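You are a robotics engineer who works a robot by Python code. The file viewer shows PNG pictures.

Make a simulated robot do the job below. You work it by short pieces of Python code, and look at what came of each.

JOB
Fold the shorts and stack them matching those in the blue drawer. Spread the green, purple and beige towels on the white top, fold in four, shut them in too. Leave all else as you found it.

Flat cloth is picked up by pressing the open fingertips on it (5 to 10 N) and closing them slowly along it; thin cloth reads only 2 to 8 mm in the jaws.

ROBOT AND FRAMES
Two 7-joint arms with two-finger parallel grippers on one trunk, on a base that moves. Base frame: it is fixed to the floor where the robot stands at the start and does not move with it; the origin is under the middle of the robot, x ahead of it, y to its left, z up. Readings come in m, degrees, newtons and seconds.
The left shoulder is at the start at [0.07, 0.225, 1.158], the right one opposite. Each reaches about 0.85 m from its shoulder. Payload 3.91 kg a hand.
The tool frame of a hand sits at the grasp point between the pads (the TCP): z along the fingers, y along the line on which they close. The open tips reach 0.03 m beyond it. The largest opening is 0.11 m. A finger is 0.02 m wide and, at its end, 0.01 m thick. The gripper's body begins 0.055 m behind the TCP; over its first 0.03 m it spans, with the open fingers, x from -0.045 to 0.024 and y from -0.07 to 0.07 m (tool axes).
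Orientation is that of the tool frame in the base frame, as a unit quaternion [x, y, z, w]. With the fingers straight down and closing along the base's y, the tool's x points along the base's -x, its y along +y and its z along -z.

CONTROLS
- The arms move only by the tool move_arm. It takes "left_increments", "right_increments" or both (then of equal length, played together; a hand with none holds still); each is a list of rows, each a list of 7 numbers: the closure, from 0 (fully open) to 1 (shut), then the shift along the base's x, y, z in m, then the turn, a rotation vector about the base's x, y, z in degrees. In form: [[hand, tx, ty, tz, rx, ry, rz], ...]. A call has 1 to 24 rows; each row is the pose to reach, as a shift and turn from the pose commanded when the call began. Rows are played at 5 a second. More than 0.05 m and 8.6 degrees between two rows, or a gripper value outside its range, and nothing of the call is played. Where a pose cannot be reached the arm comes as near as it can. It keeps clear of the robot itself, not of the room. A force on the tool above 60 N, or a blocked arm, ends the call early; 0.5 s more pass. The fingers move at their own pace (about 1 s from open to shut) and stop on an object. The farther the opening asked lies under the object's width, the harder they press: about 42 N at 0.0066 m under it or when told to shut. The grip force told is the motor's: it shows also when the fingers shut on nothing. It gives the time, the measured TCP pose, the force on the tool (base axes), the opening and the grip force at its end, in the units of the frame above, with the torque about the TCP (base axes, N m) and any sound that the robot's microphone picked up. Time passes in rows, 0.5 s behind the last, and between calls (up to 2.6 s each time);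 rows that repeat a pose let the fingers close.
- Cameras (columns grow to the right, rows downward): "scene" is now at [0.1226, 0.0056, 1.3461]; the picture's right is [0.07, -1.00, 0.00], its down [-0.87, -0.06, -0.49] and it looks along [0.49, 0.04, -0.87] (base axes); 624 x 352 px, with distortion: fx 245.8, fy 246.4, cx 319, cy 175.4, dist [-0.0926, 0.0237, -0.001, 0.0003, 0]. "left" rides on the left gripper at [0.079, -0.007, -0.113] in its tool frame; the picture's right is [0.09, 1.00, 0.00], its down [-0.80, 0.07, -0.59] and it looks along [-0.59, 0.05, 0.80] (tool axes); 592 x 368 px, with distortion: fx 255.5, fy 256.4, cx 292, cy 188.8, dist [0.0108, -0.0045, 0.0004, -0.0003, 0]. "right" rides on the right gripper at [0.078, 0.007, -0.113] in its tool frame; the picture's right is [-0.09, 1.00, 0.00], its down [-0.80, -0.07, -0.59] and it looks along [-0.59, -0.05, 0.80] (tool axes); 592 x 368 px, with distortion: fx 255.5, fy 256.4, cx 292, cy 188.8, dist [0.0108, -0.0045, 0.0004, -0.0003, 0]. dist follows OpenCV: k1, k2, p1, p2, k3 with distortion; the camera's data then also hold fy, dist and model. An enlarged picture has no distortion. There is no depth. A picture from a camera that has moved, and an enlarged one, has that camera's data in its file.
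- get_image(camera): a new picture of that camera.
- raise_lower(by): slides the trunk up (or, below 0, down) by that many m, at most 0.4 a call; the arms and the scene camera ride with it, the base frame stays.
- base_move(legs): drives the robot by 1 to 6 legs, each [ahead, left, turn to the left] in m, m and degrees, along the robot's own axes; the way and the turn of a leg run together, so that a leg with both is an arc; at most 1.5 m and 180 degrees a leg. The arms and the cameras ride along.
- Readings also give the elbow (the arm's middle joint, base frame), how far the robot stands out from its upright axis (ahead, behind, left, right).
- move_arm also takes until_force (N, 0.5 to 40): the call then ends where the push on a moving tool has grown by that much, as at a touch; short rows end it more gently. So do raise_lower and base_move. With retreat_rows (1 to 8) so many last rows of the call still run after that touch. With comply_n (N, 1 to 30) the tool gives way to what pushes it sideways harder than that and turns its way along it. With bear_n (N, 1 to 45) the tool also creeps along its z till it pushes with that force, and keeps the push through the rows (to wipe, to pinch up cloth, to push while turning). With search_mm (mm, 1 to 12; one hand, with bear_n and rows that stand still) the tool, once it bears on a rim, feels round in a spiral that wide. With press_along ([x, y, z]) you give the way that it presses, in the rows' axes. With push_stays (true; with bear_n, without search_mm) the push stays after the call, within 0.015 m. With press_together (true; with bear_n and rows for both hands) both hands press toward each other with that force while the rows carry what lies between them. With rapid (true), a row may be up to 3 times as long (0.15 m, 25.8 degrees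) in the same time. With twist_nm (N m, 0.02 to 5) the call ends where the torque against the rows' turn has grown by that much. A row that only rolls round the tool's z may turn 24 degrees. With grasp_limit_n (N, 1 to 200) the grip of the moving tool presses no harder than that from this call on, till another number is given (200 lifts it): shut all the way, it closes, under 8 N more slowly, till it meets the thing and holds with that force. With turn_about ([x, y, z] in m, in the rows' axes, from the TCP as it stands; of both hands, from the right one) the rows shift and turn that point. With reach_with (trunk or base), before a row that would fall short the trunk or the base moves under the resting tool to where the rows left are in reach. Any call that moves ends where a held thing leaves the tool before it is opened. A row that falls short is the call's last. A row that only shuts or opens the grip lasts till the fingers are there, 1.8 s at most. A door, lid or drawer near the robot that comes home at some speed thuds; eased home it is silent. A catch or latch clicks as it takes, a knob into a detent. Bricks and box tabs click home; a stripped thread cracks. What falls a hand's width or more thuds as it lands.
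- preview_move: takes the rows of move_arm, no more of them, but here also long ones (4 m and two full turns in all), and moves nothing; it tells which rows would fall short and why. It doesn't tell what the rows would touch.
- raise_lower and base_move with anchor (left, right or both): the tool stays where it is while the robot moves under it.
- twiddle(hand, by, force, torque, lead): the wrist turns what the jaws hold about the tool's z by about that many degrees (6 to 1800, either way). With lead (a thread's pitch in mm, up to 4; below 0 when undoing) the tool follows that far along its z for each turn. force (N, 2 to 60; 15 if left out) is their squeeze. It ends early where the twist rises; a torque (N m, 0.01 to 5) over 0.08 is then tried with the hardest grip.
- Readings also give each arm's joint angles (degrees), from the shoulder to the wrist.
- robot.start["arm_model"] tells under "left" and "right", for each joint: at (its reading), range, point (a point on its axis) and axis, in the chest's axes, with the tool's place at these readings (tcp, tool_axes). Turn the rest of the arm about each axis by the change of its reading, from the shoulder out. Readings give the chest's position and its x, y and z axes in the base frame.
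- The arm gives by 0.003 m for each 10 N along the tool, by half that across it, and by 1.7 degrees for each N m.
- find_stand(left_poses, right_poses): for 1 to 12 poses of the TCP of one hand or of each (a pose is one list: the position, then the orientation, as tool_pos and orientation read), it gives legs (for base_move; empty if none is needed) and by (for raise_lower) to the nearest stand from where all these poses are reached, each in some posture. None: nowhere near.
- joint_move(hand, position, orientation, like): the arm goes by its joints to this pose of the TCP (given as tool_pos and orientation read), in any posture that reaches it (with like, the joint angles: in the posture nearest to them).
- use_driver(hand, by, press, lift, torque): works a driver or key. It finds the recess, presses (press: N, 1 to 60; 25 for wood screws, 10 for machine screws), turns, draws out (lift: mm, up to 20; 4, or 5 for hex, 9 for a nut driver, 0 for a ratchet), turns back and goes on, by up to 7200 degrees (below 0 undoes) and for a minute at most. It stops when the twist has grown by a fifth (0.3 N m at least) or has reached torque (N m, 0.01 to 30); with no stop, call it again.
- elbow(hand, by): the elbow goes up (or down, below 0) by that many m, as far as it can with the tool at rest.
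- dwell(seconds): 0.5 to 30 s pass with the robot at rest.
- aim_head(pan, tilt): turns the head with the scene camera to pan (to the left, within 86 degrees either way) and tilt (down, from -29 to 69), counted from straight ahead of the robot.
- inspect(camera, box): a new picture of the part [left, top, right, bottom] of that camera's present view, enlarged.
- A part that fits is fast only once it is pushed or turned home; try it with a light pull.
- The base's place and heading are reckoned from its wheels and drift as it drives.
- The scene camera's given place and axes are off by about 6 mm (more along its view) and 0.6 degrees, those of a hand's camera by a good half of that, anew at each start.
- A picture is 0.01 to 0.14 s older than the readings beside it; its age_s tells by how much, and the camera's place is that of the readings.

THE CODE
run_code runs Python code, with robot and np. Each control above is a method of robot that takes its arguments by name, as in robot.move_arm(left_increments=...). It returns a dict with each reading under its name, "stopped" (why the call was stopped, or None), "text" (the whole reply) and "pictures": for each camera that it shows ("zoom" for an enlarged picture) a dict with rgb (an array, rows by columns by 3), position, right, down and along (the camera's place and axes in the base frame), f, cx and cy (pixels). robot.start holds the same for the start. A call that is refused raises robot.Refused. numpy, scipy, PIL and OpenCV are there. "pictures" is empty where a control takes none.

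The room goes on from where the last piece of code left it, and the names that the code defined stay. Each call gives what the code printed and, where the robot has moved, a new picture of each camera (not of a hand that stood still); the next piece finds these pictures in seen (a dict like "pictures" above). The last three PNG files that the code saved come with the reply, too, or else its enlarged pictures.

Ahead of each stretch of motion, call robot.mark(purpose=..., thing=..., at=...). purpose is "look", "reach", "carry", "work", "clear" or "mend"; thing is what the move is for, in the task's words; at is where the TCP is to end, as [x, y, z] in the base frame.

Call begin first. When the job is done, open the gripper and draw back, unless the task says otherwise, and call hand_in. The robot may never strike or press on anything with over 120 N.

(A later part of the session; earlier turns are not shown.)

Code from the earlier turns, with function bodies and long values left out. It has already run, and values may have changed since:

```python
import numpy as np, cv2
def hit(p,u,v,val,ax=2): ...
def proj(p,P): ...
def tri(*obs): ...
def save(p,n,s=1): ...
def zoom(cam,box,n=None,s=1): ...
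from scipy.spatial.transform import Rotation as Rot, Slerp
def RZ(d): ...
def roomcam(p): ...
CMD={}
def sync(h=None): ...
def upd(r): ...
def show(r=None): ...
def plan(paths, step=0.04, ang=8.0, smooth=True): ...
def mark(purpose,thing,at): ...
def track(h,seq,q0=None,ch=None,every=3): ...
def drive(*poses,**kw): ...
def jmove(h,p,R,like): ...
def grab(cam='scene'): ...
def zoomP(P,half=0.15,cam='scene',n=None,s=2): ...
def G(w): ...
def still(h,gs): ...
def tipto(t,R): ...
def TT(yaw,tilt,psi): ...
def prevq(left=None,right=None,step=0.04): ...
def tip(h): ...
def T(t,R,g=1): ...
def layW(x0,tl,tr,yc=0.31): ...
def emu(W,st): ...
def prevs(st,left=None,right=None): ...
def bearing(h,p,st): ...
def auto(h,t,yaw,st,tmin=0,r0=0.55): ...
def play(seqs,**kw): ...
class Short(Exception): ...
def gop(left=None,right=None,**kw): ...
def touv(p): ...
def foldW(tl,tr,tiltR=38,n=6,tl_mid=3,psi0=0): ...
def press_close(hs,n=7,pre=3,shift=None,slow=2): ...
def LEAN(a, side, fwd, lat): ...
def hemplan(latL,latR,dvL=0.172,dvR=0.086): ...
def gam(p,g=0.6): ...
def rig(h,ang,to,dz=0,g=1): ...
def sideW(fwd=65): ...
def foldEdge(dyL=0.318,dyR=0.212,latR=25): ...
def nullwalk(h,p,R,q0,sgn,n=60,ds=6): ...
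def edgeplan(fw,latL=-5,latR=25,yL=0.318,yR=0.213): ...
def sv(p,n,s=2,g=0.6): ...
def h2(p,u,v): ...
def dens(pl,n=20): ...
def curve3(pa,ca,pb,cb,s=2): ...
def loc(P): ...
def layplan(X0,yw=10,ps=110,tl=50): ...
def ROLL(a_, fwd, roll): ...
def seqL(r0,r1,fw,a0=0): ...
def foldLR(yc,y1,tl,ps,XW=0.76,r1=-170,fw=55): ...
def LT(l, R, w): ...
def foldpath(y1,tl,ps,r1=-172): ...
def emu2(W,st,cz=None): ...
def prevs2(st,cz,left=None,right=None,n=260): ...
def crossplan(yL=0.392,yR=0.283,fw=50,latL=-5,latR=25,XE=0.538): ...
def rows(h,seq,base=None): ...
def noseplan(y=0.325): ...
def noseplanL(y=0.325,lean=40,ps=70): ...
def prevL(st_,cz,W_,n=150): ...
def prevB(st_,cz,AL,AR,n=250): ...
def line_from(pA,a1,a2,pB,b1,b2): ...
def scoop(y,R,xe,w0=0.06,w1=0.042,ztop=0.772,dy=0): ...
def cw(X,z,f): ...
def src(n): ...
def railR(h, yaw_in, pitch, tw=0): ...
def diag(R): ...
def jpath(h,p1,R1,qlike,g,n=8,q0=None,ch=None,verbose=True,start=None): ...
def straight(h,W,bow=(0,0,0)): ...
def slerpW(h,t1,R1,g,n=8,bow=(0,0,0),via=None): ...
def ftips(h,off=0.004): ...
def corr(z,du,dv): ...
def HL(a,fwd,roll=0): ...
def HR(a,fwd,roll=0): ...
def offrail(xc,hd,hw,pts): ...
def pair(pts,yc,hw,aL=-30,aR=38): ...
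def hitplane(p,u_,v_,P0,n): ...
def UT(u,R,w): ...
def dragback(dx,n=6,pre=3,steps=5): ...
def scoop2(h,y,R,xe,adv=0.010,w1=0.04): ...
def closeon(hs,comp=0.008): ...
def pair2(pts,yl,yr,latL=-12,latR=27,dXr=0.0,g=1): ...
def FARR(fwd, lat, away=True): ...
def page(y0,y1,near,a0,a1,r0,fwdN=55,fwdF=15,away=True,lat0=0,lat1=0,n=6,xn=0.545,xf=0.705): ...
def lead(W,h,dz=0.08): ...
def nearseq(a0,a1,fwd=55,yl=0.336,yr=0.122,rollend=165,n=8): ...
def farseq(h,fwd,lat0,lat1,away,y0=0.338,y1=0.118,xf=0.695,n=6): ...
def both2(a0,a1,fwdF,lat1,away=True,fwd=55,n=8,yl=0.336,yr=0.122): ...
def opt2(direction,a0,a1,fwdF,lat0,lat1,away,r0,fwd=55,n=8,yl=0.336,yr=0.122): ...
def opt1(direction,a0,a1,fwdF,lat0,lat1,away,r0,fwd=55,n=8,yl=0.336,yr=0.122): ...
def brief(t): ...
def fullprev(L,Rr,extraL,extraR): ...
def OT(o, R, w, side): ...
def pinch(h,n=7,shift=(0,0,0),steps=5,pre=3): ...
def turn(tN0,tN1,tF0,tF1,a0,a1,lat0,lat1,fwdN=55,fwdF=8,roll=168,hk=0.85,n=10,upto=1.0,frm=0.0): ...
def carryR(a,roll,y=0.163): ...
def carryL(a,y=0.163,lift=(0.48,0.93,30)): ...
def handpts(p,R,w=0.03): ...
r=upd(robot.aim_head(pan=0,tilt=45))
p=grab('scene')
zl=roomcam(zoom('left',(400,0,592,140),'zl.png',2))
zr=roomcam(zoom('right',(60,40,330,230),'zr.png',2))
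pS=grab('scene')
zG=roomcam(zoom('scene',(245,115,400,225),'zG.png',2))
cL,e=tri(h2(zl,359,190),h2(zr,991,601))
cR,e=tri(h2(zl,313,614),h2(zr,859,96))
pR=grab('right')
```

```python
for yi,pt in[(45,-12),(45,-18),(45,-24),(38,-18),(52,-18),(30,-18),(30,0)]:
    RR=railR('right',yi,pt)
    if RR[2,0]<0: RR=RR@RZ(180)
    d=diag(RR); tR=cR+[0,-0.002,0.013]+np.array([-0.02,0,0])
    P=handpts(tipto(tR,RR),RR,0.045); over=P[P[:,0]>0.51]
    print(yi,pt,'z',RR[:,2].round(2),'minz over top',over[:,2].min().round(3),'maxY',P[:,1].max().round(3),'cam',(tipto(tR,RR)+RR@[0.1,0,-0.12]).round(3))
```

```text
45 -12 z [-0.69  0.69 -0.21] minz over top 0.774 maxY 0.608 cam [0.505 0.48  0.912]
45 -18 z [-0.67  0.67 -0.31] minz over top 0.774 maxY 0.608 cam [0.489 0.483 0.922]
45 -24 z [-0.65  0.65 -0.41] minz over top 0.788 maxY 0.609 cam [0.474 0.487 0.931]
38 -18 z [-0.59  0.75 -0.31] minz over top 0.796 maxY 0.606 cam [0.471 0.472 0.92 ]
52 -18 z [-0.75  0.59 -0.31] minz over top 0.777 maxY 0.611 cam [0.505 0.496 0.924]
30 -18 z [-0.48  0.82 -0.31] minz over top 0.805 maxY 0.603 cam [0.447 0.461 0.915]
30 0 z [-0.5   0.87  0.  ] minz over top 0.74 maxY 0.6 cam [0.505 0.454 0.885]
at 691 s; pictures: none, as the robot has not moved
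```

```python
RL=railR('left',40,23); RR=railR('right',42,-13)
if RR[2,0]<0: RR=RR@RZ(180)
tL=cL+0.031*diag(RL); tR=np.array([0.428,0.584,0.787])
L=[T([0.13,0.43,0.73],ROLL(48,88,32),G(.06)),T(tL-0.06*RL[:,2],RL,G(.06))]
Rr=[T([0.475,0.47,0.835],ROLL(115,66,140),G(.055)),T(tR-0.06*RR[:,2],RR,G(.05))]
L2=[T(tL,RL,G(.06))];R2=[T(tR,RR,G(.05))]
print(prevq(L+L2,Rr+R2))
s=plan({'left':L+L2,'right':Rr+R2}); print(len(s['left']))
for h in s: print(h); track(h,s[h],every=3)
print(min(handpts(p_,R_,0.06)[:,2].min() for p_,R_,g_ in s['left']))
print(min((lambda P:P[P[:,0]>0.51][:,2].min())(handpts(p_,R_,0.06)) for p_,R_,g_ in s['right']))
```

```text
every row is in reach
18
left
0 [0.05 0.34 0.71] [  22.   70. -116.  113.   63.   -5.  -56.] err 0.1 0.0 el [-0.27  0.26  1.05]
3 [0.08 0.37 0.72] [  22.   61. -113.  106.   71.   -2.  -65.] err 0.0 0.0 el [-0.25  0.26  1.01]
6 [0.11 0.4  0.73] [  22.   53. -111.   96.   76.    3.  -71.] err 0.1 0.0 el [-0.22  0.27  0.98]
9 [0.14 0.44 0.73] [  23.   45. -107.   85.   81.    4.  -77.] err 0.1 0.0 el [-0.18  0.27  0.95]
12 [0.16 0.47 0.74] [  23.   35. -103.   70.   84.    7.  -82.] err 0.1 0.1 el [-0.14  0.28  0.92]
15 [0.19 0.51 0.74] [ 21.  23. -92.  52.  84.  17. -85.] err 0.3 0.2 el [-0.09  0.26  0.9 ]
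17 [0.23 0.55 0.76] [ 26.  19. -90.  46.  79.  16. -85.] err 0.0 0.0 el [-0.06  0.28  0.9 ]
right
0 [0.46 0.38 0.88] [  82.   76. -121.  132.    6.  -31.  -14.] err 0.1 0.1 el [ 0.7  -0.02  1.14]
3 [0.47 0.41 0.86] [  82.   72. -123.  123.   13.  -18.  -37.] err 0.1 0.1 el [ 0.7  -0.    1.13]
6 [0.49 0.44 0.85] [  83.   67. -125.  111.   15.   -4.  -55.] err 0.1 0.0 el [0.7  0.03 1.13]
9 [0.49 0.47 0.84] [  81.   60. -127.  101.   24.    4.  -74.] err 0.1 0.1 el [0.69 0.06 1.12]
12 [0.49 0.49 0.82] [  78.   52. -130.   90.   32.   14.  -91.] err 0.1 0.0 el [0.68 0.1  1.11]
15 [0.49 0.52 0.81] [  76.   44. -132.   76.   38.   23. -105.] err 0.1 0.0 el [0.66 0.13 1.09]
17 [0.45 0.56 0.79] [  72.   33. -128.   65.   38.   22. -105.] err 0.2 0.0 el [0.62 0.17 1.07]
0.6311517023914733
0.7728261038042998
at 691 s; pictures: scene
```

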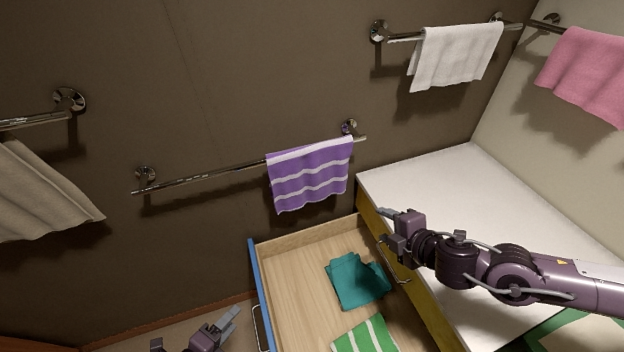

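```python
mark('reach','purple towel',tipto(tL,RL))
r=gop(L,Rr); show(r)
zl2=roomcam(zoom('left',(150,20,450,230),'zl.png',2))
zr2=roomcam(zoom('right',(150,20,450,230),'zr.png',2))
print((proj(zl2,[cL])*2).round(0),(proj(zr2,[cR])*2).round(0))
zG=roomcam(zoom('scene',(225,125,425,265),'zG.png',2))
```

```text
> left joints allow a turn about the tool's z of: [80.0, -360.0]
  > right joints allow a turn about the tool's z of: [360.0, -70.0]
left p [0.1967 0.5116 0.7386] z [0.6  0.7  0.39] y [ 0.59 -0.71  0.38] F [-2.5, 5.3, -0.1] w 0.06 gf 0.1 q [11.1, 21.9, -68.7, 56.3, 70.6, 35.5, -95.6] el [-0.09  0.22  0.88]
right p [0.4871 0.5184 0.8072] z [-0.65  0.72 -0.22] y [0.68 0.69 0.24] F [-1.0, 0.1, 4.1] w 0.0503 gf 0.0 q [71.6, 46.6, -122.3, 76.2, 31.4, 27.0, -113.9] el [0.66 0.12 1.08]
t 695.6 base [ 0.1677 -0.0015] 71.6 chest z 1.1603 [0.64, 0.26, 0.4, 0.51]
[[461. 383.]] [[631. 449.]]
at 696 s; pictures: scene, right, left, zl.png, zr.png, zG.png
```

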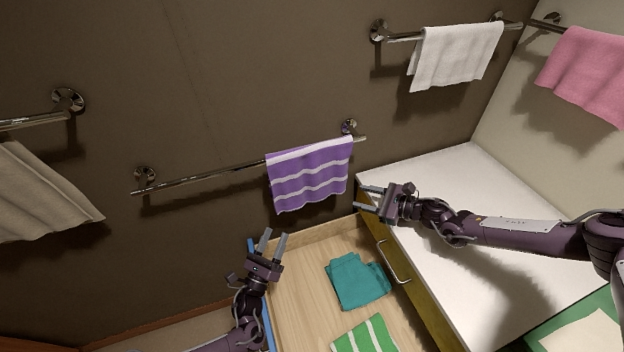

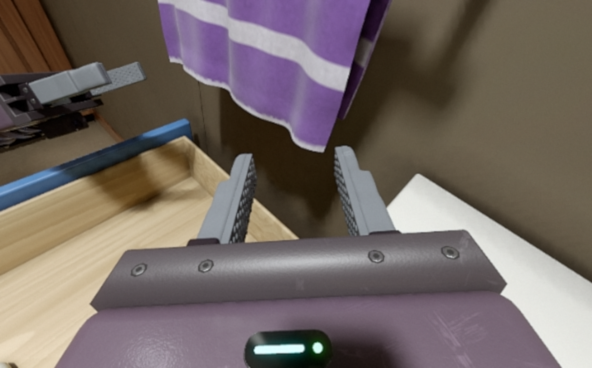

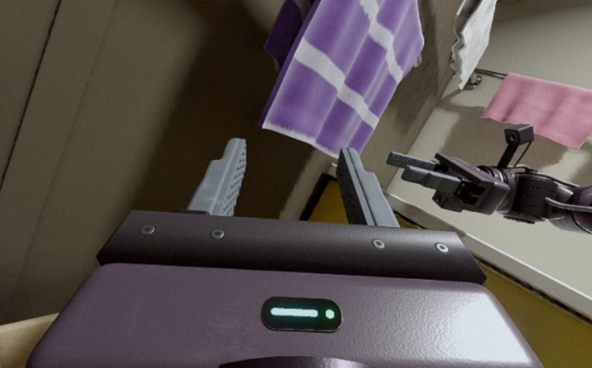

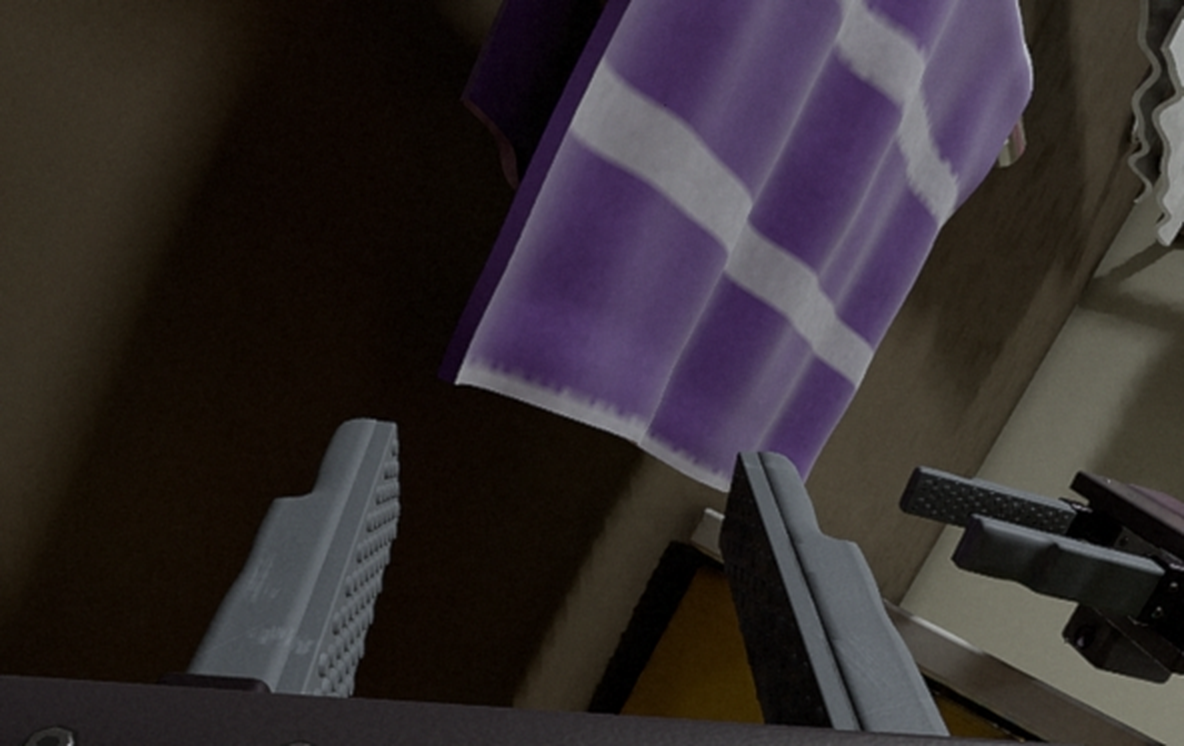

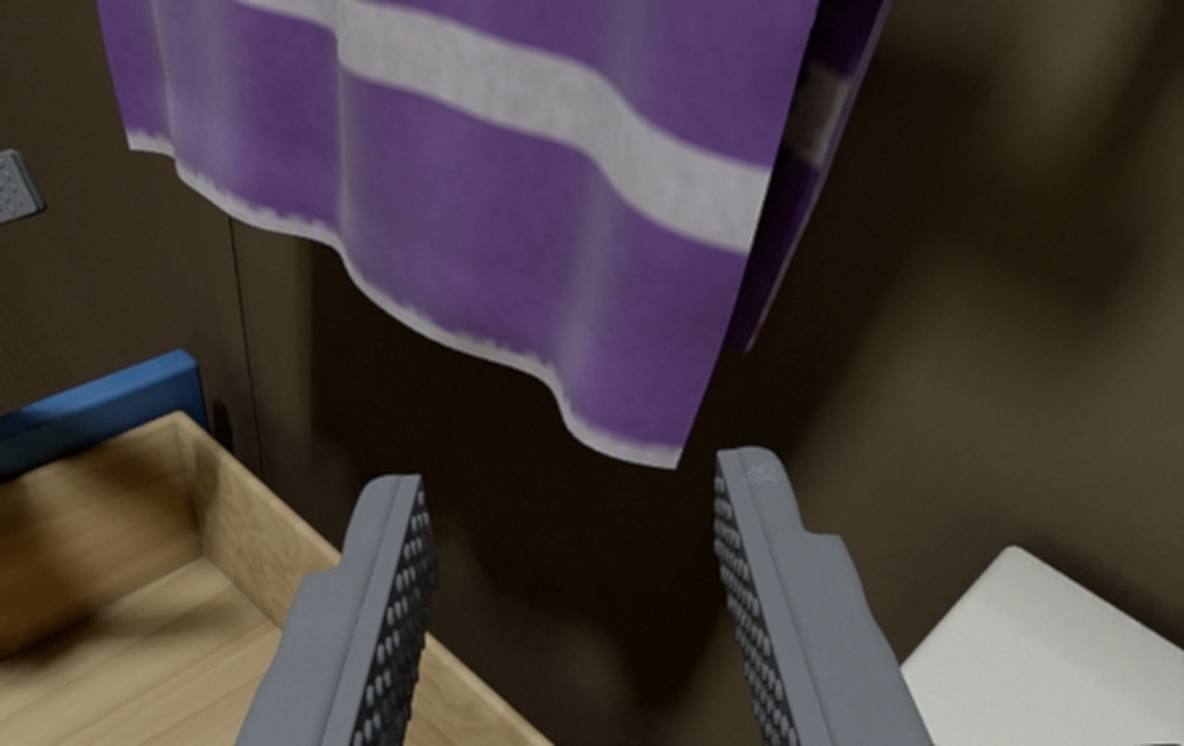

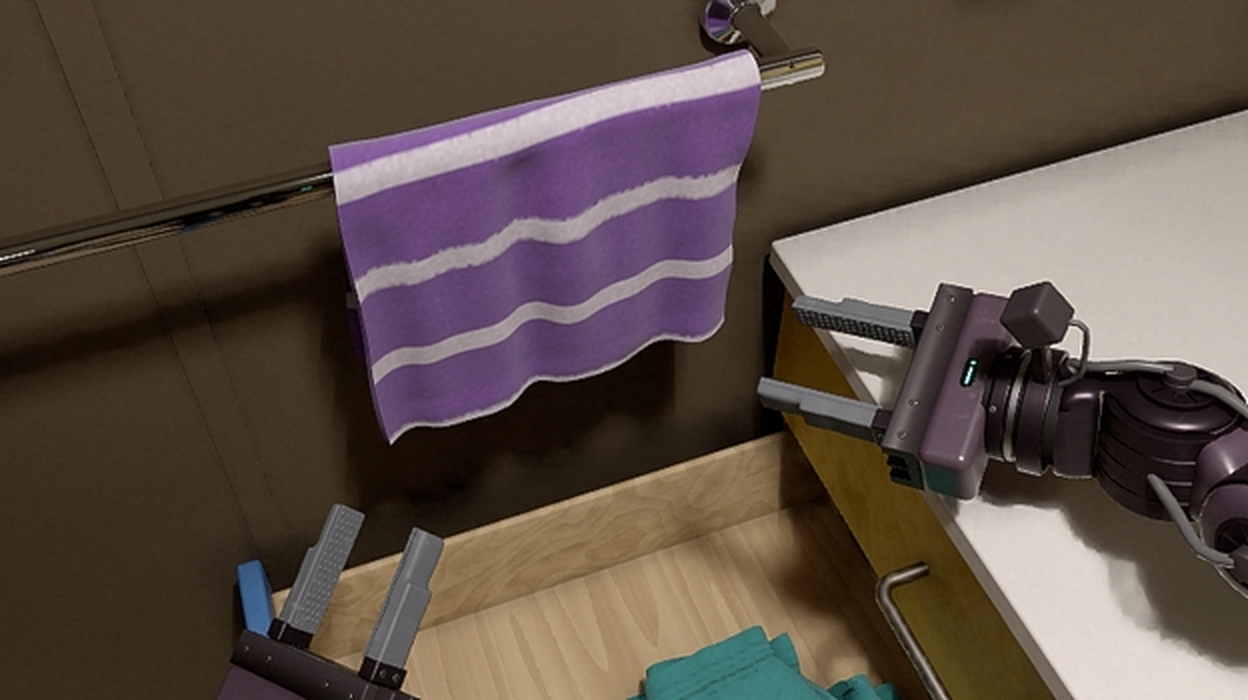

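```python
for h in('left','right'): print(h,(proj(zG,ftips(h))*2).round(0))
print((proj(zr2,ftips('right'))*2).round(0),(proj(zl2,ftips('left'))*2).round(0))
print(tri(h2(zr2,677,468),h2(zr,859,96)), tri(h2(zr2,677,468),h2(zl,313,614)))
zc=corr(zG,9,-10)
print(tri(h2(zr2,677,468),h2(zc,724,318)))
print('L',tri(h2(zl2,448,382),h2(zc,391,443)),tri(h2(zl2,448,382),h2(zr2,130,149)))
print('back R',tri(h2(zr2,747,352),h2(zr,768,113)))
```

```text
left [[340. 516.]
 [418. 541.]]
right [[755. 398.]
 [789. 319.]]
[[405. 493.]
 [732. 467.]] [[369. 462.]
 [752. 492.]]
(array([0.4511, 0.5997, 0.766 ]), [0.00589963437312822, 0.00589963437312837]) (array([0.4611, 0.5908, 0.7705]), [0.0009419062162153567, 0.000941906216215543])
(array([0.4575, 0.5995, 0.7656]), [0.0013981245456325983, 0.0013981245456327089])
L (array([0.2278, 0.5809, 0.7554]), [5.382143183715955e-05, 5.382143183714034e-05]) (array([0.23  , 0.5818, 0.7535]), [0.002149443197316165, 0.0021494431973163013])
back R (array([0.4466, 0.6248, 0.7882]), [0.005950718429318157, 0.005950718429318152])
at 696 s; pictures: none, as the robot has not moved
```

```python
cL=np.array([0.228,0.580,0.755]); tL=cL+0.033*diag(RL)+[0,0,0.002]; tR=np.array([0.434,0.592,0.785])
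L=[T(tL-0.035*RL[:,2],RL,G(.06)),T(tL,RL,G(.06))]
Rr=[T(tR-0.035*RR[:,2],RR,G(.05)),T(tR,RR,G(.05))]
r=gop(L,Rr,step=0.025); show(r)
zl2=roomcam(zoom('left',(150,20,450,230),'zl.png',2))
zr2=roomcam(zoom('right',(150,20,450,230),'zr.png',2))
zG=roomcam(zoom('scene',(225,125,425,265),'zG.png',2))
```

```text
> left joints allow a turn about the tool's z of: [90.0, -360.0]
  > right joints allow a turn about the tool's z of: [360.0, -80.0]
left p [0.2377 0.5593 0.7639] z [0.6  0.7  0.39] y [ 0.59 -0.71  0.38] F [-2.2, 4.1, -0.6] w 0.06 gf 0.1 q [18.0, 19.2, -68.5, 54.7, 64.3, 31.9, -98.1] el [-0.07  0.25  0.89]
right p [0.4537 0.5705 0.7914] z [-0.65  0.72 -0.22] y [0.68 0.69 0.24] F [1.1, 0.4, 4.6] w 0.0503 gf 0.1 q [67.6, 35.6, -118.0, 64.2, 30.0, 26.7, -111.3] el [0.63 0.16 1.06]
t 697.3 base [ 0.1677 -0.0015] 71.6 chest z 1.1603 [0.68, 0.26, 0.38, 0.46]
at 697 s; pictures: scene, right, left, zl.png, zr.png, zG.png
```

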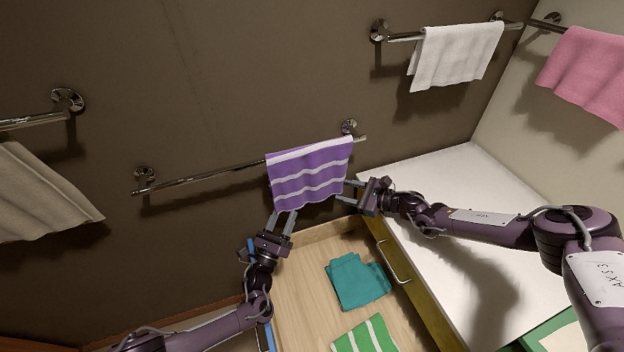

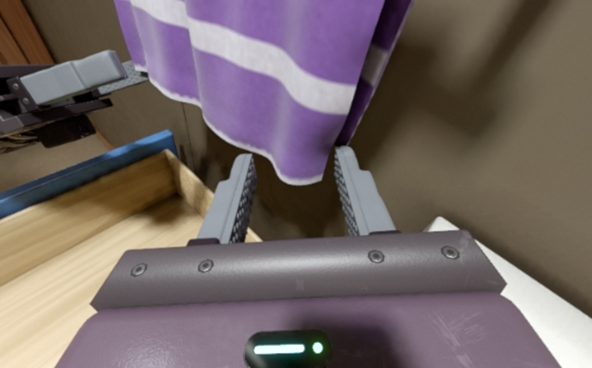

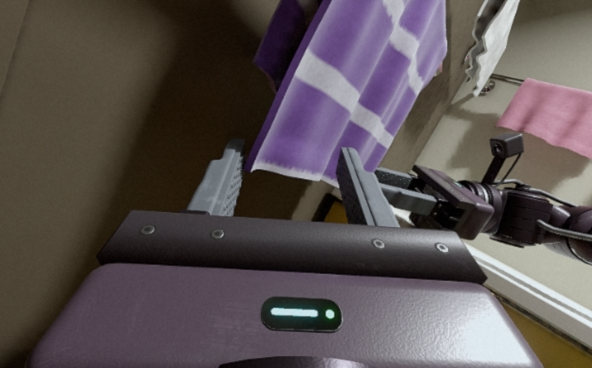

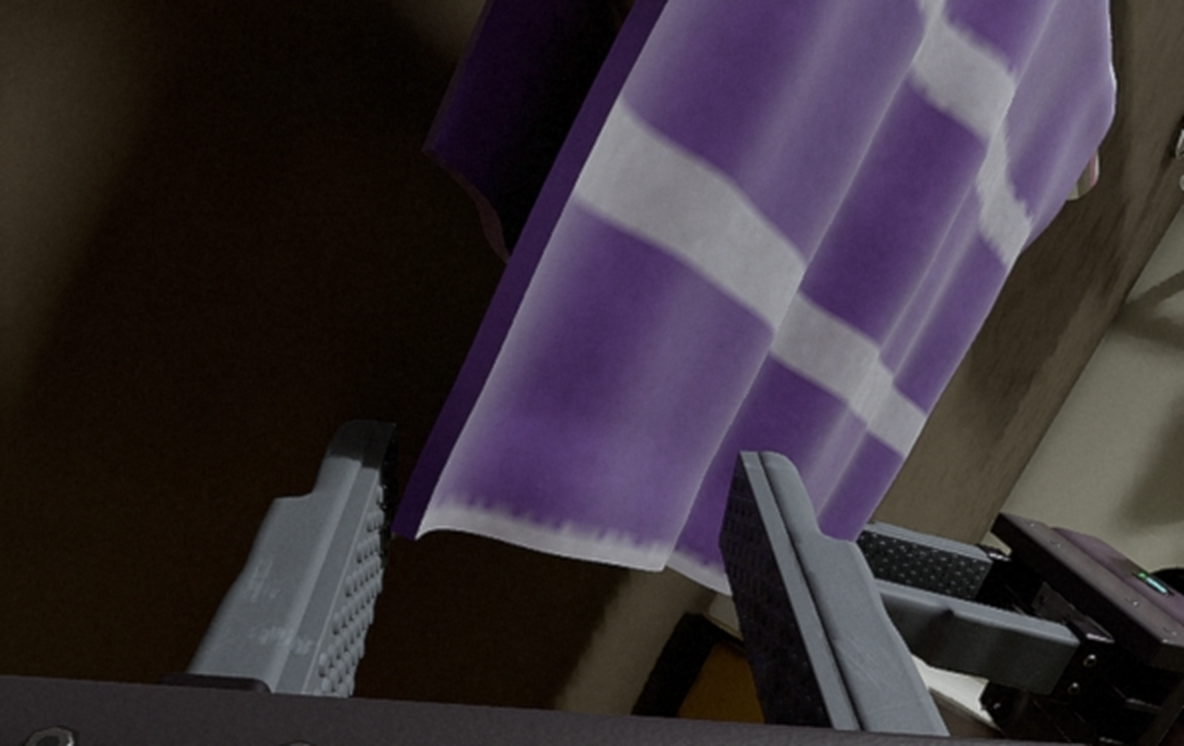

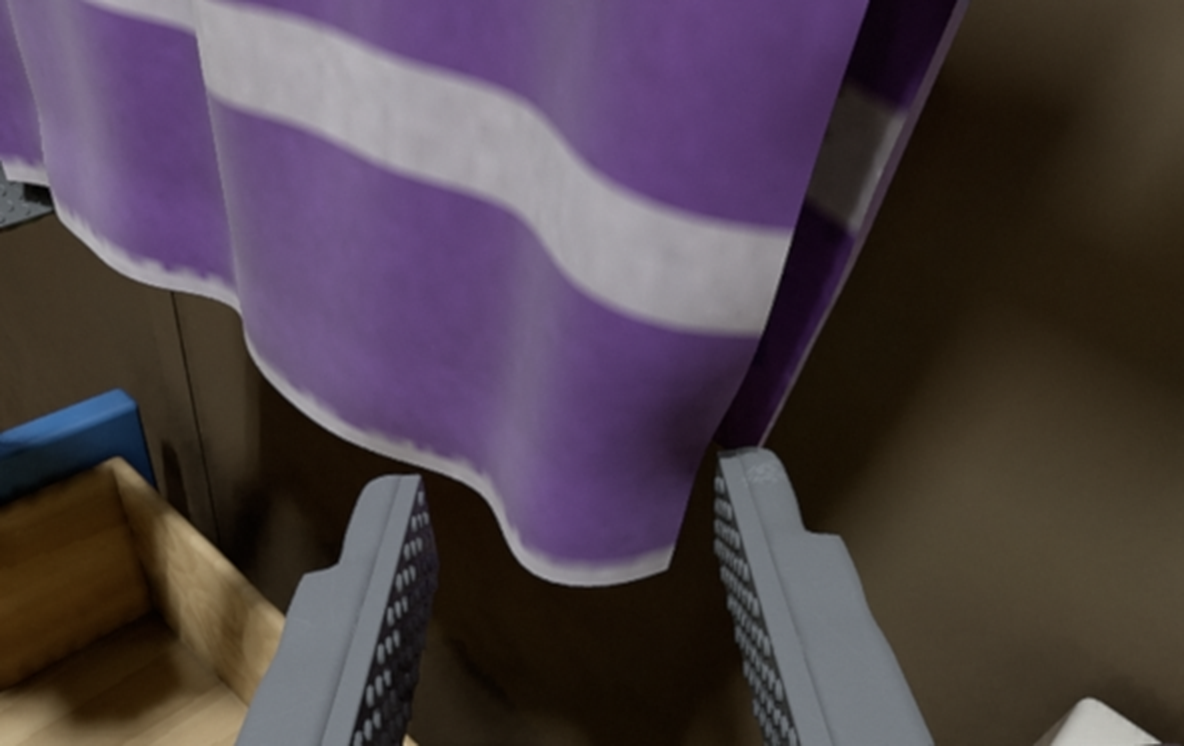

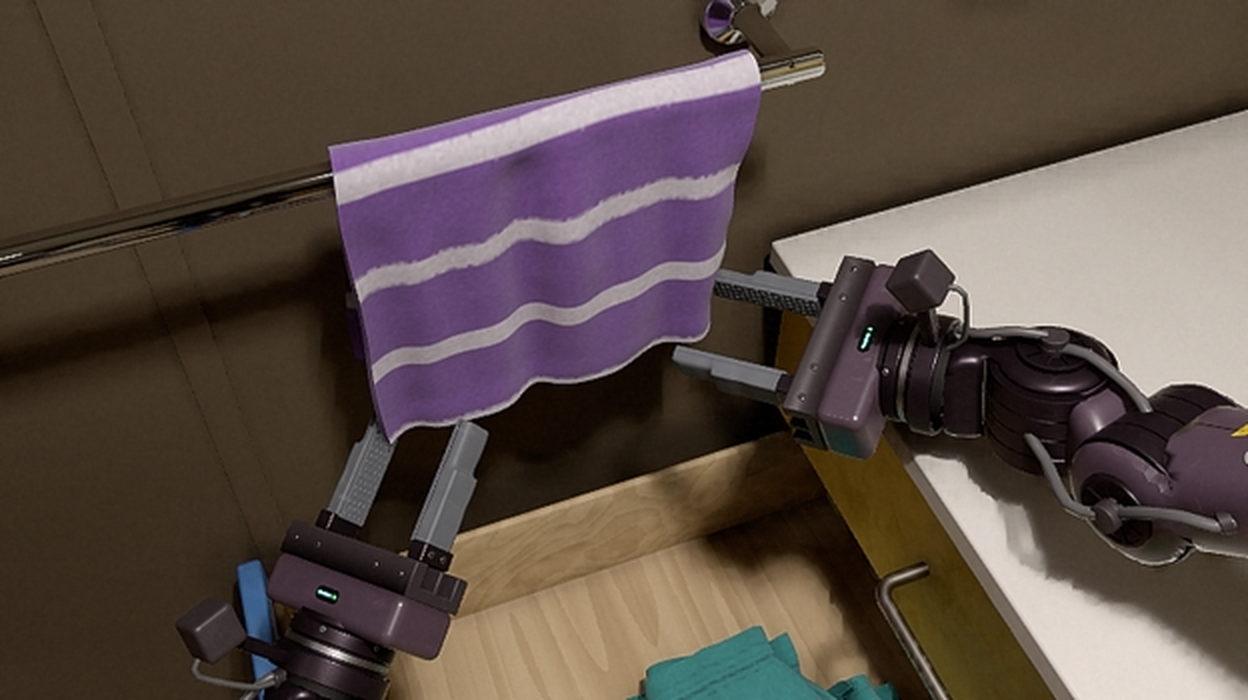

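```python
yv=RR[:,1]*np.sign(RR[1,1])
tR=tR+yv*0.008+[0,0,-0.002]
r=gop(None,[T(tR,RR,G(.05))],step=0.008); show(r)
zr2=roomcam(zoom('right',(200,60,420,215),'zr.png',2))
zG=roomcam(zoom('scene',(305,160,395,220),'zG.png',2))
```

```text
> right joints allow a turn about the tool's z of: [360.0, -80.0]
left p [0.2376 0.5593 0.7639] z [0.6  0.7  0.39] y [ 0.59 -0.71  0.38] F [-2.0, 4.0, -0.5] w 0.06 gf 0.1 q [18.0, 19.2, -68.5, 54.7, 64.3, 31.8, -98.1] el [-0.07  0.25  0.89]
right p [0.4591 0.5761 0.7915] z [-0.65  0.72 -0.22] y [0.68 0.69 0.24] F [1.4, 0.6, 4.7] w 0.0503 gf 0.0 q [67.3, 34.8, -117.3, 62.0, 30.0, 28.0, -110.6] el [0.62 0.16 1.05]
t 698.0 base [ 0.1677 -0.0015] 71.6 chest z 1.1603 [0.69, 0.26, 0.38, 0.46]
at 698 s; pictures: scene, right, zr.png, zG.png
```

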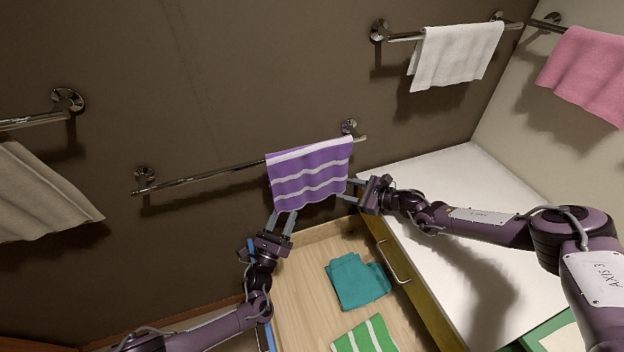

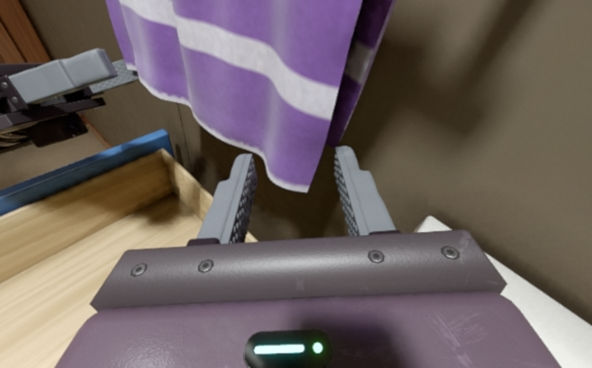

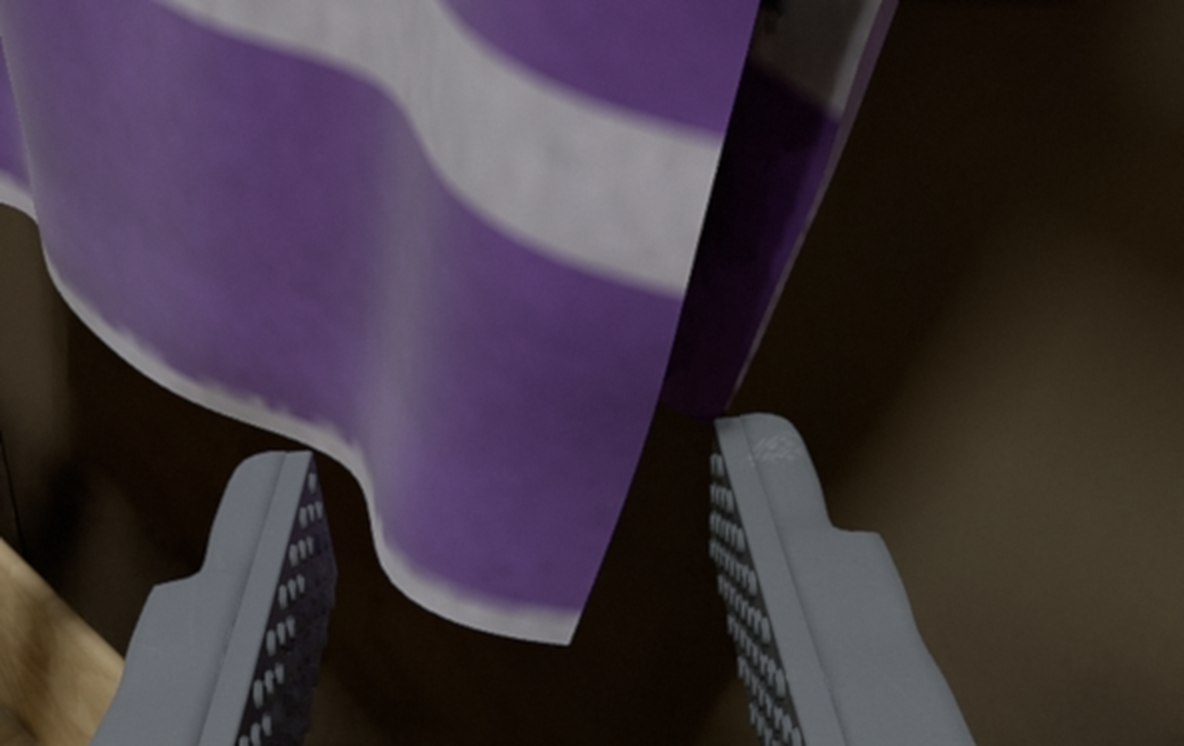

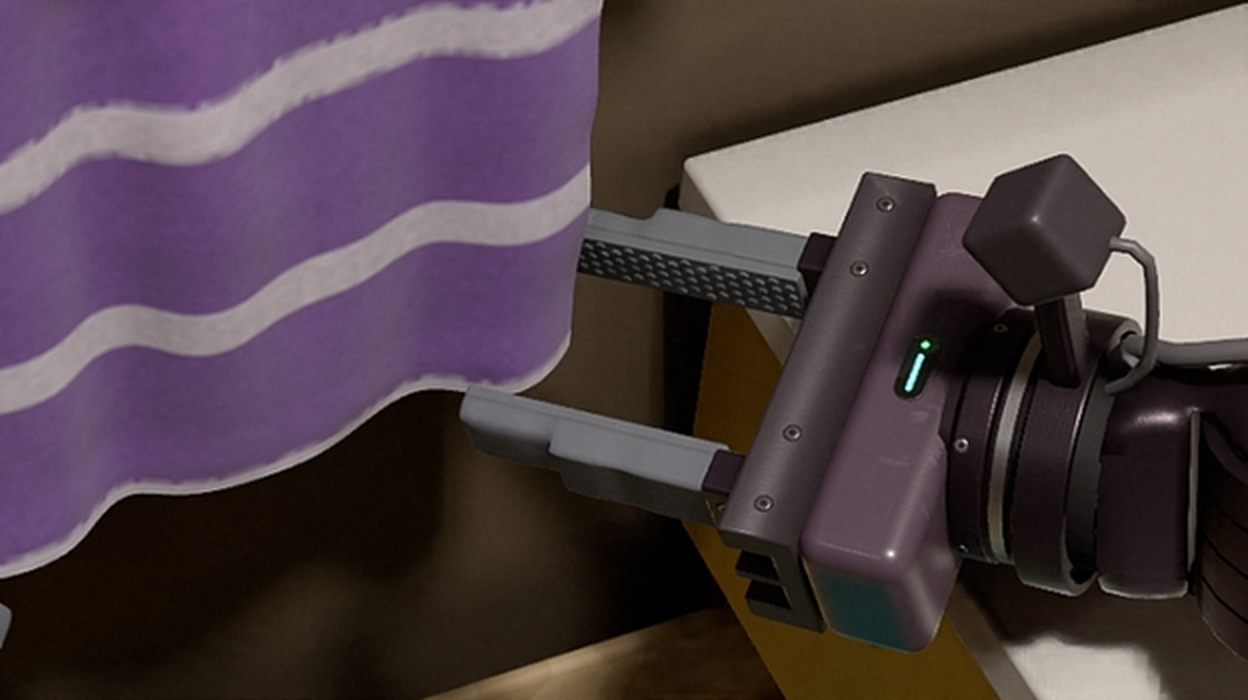

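```python
RR2=railR('right',56,-14)
if RR2[2,0]<0: RR2=RR2@RZ(180)
rear=max(ftips('right',0),key=lambda a:a[1])
y2=RR2[:,1]*np.sign(RR2[1,1])
tR2=rear+RR2[:,2]*0.008-y2*0.023
P=handpts(tipto(tR2,RR2),RR2,0.046); print(tR2,P[P[:,0]>0.51][:,2].min(),P[:,1].max())
Rr=[T(tR2,RR2,G(0.044)),T(tR2+RR2[:,2]*0.004-y2*0.002,RR2,1.0)]
L=[T(tL+[0,0,0.002],RL,G(0.055)),T(tL+[0.001,0.002,0.005],RL,1.0)]
s=plan({'left':L,'right':Rr},step=[0.005,0.0015])
for h in s: s[h]+=[(s[h][-1][0],s[h][-1][1],1.0)]*3
r=play(s); show(r)
zl2=roomcam(zoom('left',(200,60,420,215),'zl.png',2))
zr2=roomcam(zoom('right',(200,60,420,215),'zr.png',2))
zG=roomcam(zoom('scene',(245,140,405,240),'zG.png',2))
```

```text
[0.4382 0.6002 0.7853] 0.7690939287418338 0.6278963635378162
  > left joints allow a turn about the tool's z of: [90.0, -360.0]
  > right joints allow a turn about the tool's z of: [360.0, -100.0]
left p [0.2387 0.5617 0.7692] z [0.59 0.7  0.39] y [ 0.59 -0.71  0.39] F [-2.6, 5.3, -2.7] w 0.0036 gf 10.0 q [18.4, 20.4, -69.1, 56.8, 63.6, 30.4, -98.9] el [-0.08  0.25  0.89]
right p [0.4588 0.5846 0.7913] z [-0.81  0.54 -0.24] y [0.52 0.84 0.16] F [1.3, 1.0, 3.6] w 0.0079 gf 41.2 q [65.1, 27.0, -113.8, 43.9, 27.8, 50.4, -104.6] el [0.59 0.19 1.04]
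t 700.7 base [ 0.1677 -0.0015] 71.6 chest z 1.1603 [0.69, 0.26, 0.39, 0.42]
at 701 s; pictures: scene, right, left, zl.png, zr.png, zG.png
```

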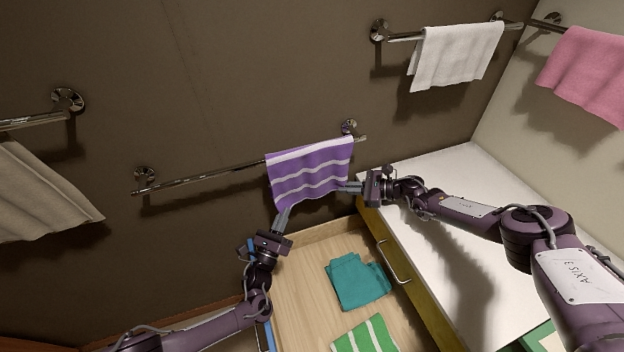

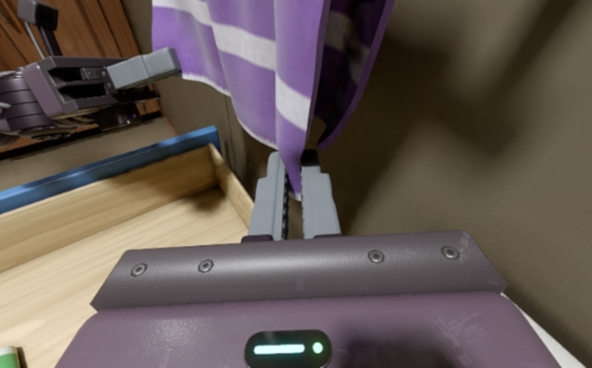

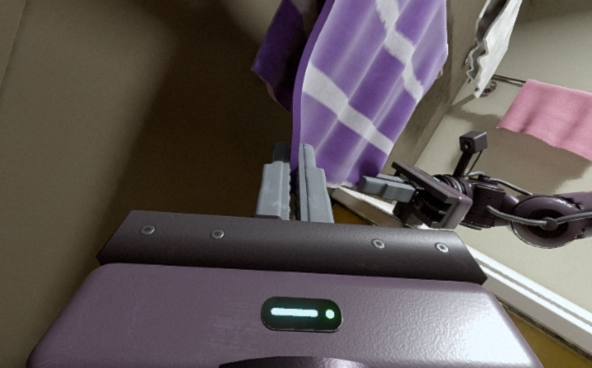

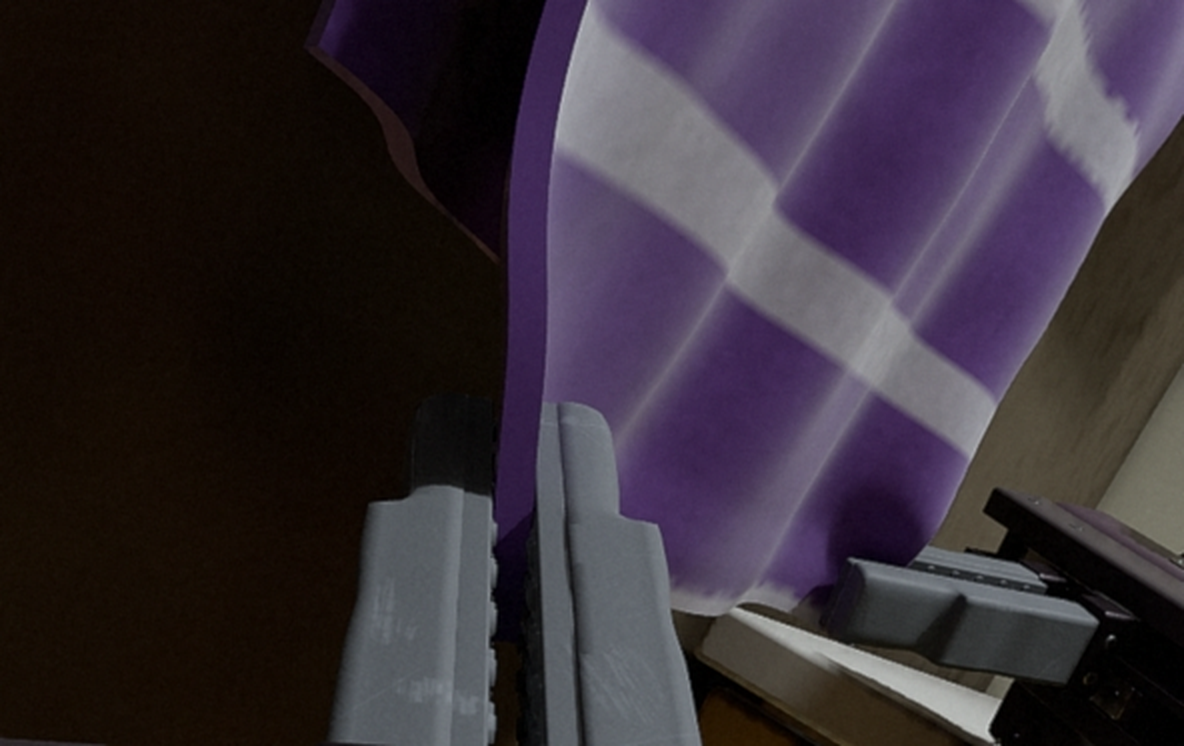

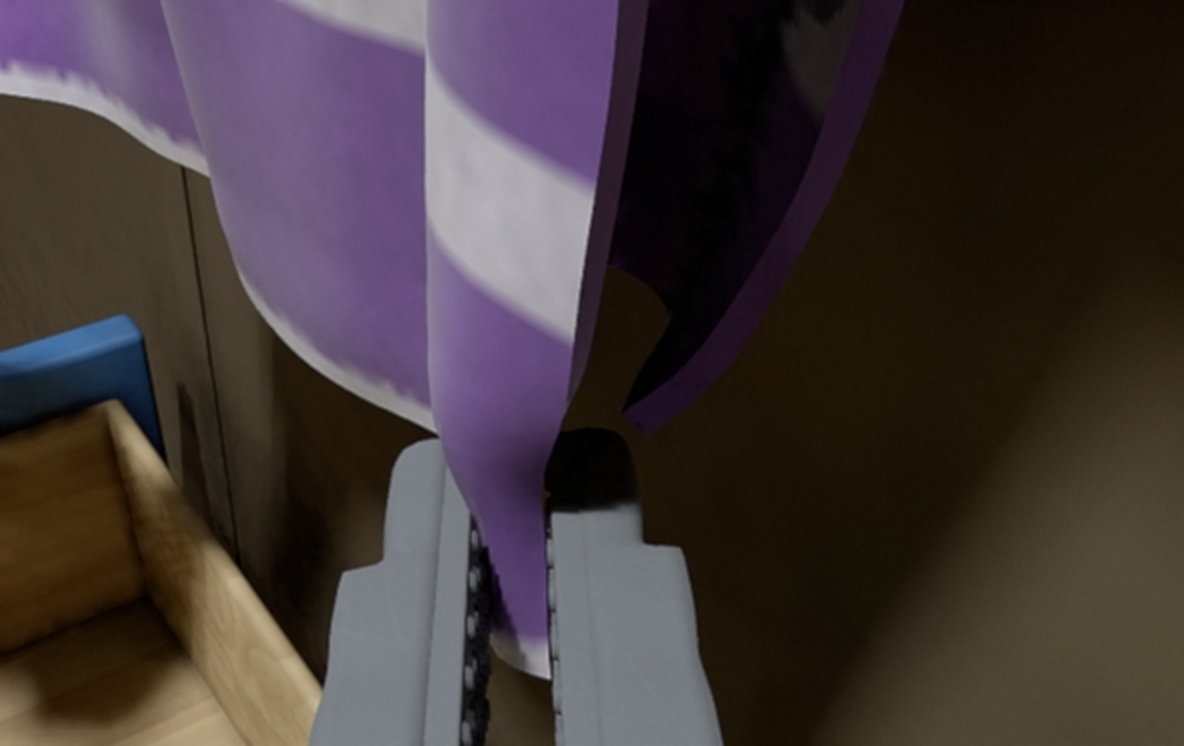

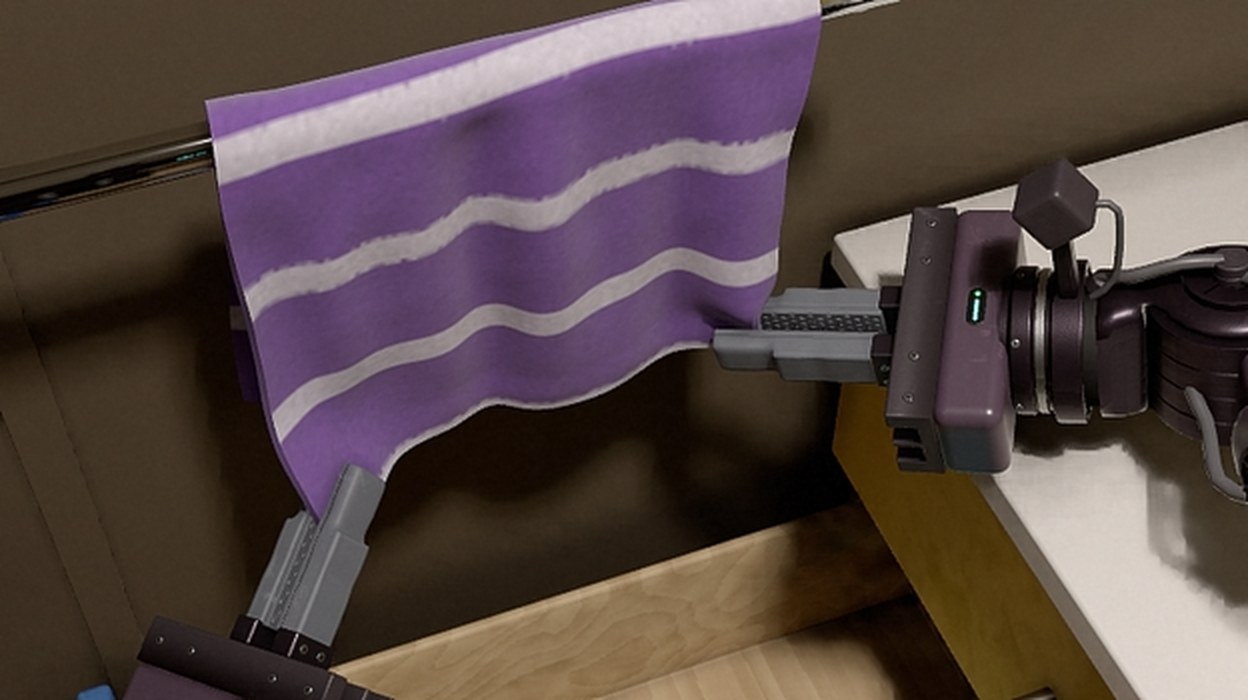

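```python
_rows=rows
def rows(h,seq,base=None):
    return _rows(h,[(p,R,1.0 if g>0.995 else g) for p,R,g in seq],base)
def hold2(c,hd,hw,z,yl,yr,fl,fr,rl,rr):
    u=np.array([-np.sin(np.radians(hd)),np.cos(np.radians(hd)),0]); c=np.array([c[0],c[1],z])
    return T(c+u*hw,HL(hd-yl,fl,rl),1),T(c-u*hw,HR(hd+yr,fr,rr),1)
W=[hold2((0.345,0.53),92,0.090,0.825,40,56,104,78,42,75),hold2((0.345,0.475),85,0.092,0.92,38,56,96,82,25,50),hold2((0.355,0.465),77,0.093,1.04,35,58,90,86,12,25),hold2((0.375,0.475),70,0.093,1.16,33,62,88,88,5,8)]
L=[w[0] for w in W];Rr=[w[1] for w in W]
print(np.degrees(Rot.from_matrix(Rr[0][1]@CMD['right'][1].T).magnitude()),np.degrees(Rot.from_matrix(L[0][1]@CMD['left'][1].T).magnitude()))
print(prevq(L,Rr))
s=plan({'left':L,'right':Rr}); print(len(s['left']))
for h in s: print(h); track(h,s[h],every=3)
for p_,R_,g_ in s['right'][::2]:
    P=handpts(p_,R_,0.01); print(P[:,1].max().round(3),P[:,2].min().round(3),(p_+R_@[0.1,0,-0.12]).round(2))
```

```text
23.978512875997268 24.18681994509051
every row is in reach
13
left
0 [0.24 0.54 0.78] [ 16.  26. -70.  69.  61.  24. -98.] err 0.3 0.1 el [-0.1   0.25  0.9 ]
3 [0.24 0.49 0.85] [ 12.  41. -71. 101.  55.   7. -93.] err 0.1 0.1 el [-0.18  0.25  0.93]
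6 [0.23 0.46 0.94] [ 13.  54. -69. 126.  46.  -9. -84.] err 0.1 0.1 el [-0.23  0.26  0.97]
9 [0.24 0.47 1.05] [ 24.  63. -58. 140.  27. -30. -58.] err 0.3 0.2 el [-0.25  0.29  1.03]
12 [0.26 0.49 1.16] [ 48.  63. -42. 139. -18. -35. -10.] err 0.5 0.4 el [-0.23  0.33  1.07]
right
0 [0.46 0.56 0.8 ] [  67.   33. -114.   54.   26.   48. -100.] err 0.3 0.1 el [0.62 0.17 1.05]
3 [0.46 0.5  0.86] [  73.   50. -113.   80.   19.   42.  -85.] err 0.2 0.1 el [0.67 0.1  1.09]
6 [0.46 0.44 0.94] [  78.   69. -110.  105.   13.   32.  -65.] err 0.1 0.1 el [0.7  0.02 1.13]
9 [0.47 0.42 1.05] [  85.   82. -103.  119.    6.   26.  -37.] err 0.1 0.1 el [ 0.7  -0.05  1.15]
12 [0.48 0.42 1.16] [ 95.  87. -93. 123.  -3.  25.  -8.] err 0.1 0.1 el [ 0.7  -0.07  1.16]
0.594 0.772 [0.54 0.51 0.93]
0.553 0.782 [0.56 0.49 0.95]
0.51 0.82 [0.57 0.46 0.99]
0.477 0.869 [0.59 0.43 1.03]
0.461 0.934 [0.61 0.41 1.07]
0.453 1.008 [0.62 0.4  1.12]
0.451 1.087 [0.64 0.4  1.18]
at 701 s; pictures: scene
```

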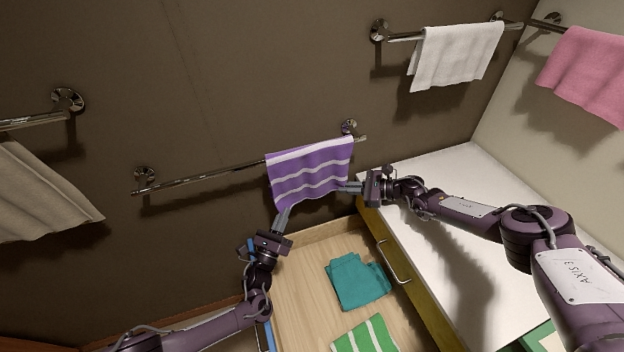

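```python
mark('carry','purple towel',[0.375,0.455,1.30])
r=gop(L,Rr)
r=upd(robot.raise_lower(by=0.14)); sync(); show(r)
p=grab('scene'); save(p,'s.png',2)
```

```text
left p [0.264  0.4884 1.3004] z [ 0.8   0.6  -0.03] y [ 0.08 -0.06  1.  ] F [1.0, 4.9, -0.2] w 0.0035 gf 10.0 q [49.3, 62.9, -43.0, 139.2, -18.3, -35.5, -9.4] el [-0.23  0.33  1.21]
right p [0.4828 0.4209 1.2997] z [-0.67  0.74 -0.04] y [ 0.13  0.07 -0.99] F [0.0, 0.1, 5.4] w 0.0027 gf 42.2 q [97.5, 87.3, -95.6, 123.2, -3.1, 25.0, -7.7] el [ 0.7  -0.07  1.3 ]
t 706.8 base [ 0.1677 -0.0015] 71.6 chest z 1.2999 [0.53, 0.26, 0.56, 0.59]
at 707 s; pictures: scene, right, left, s.png
```

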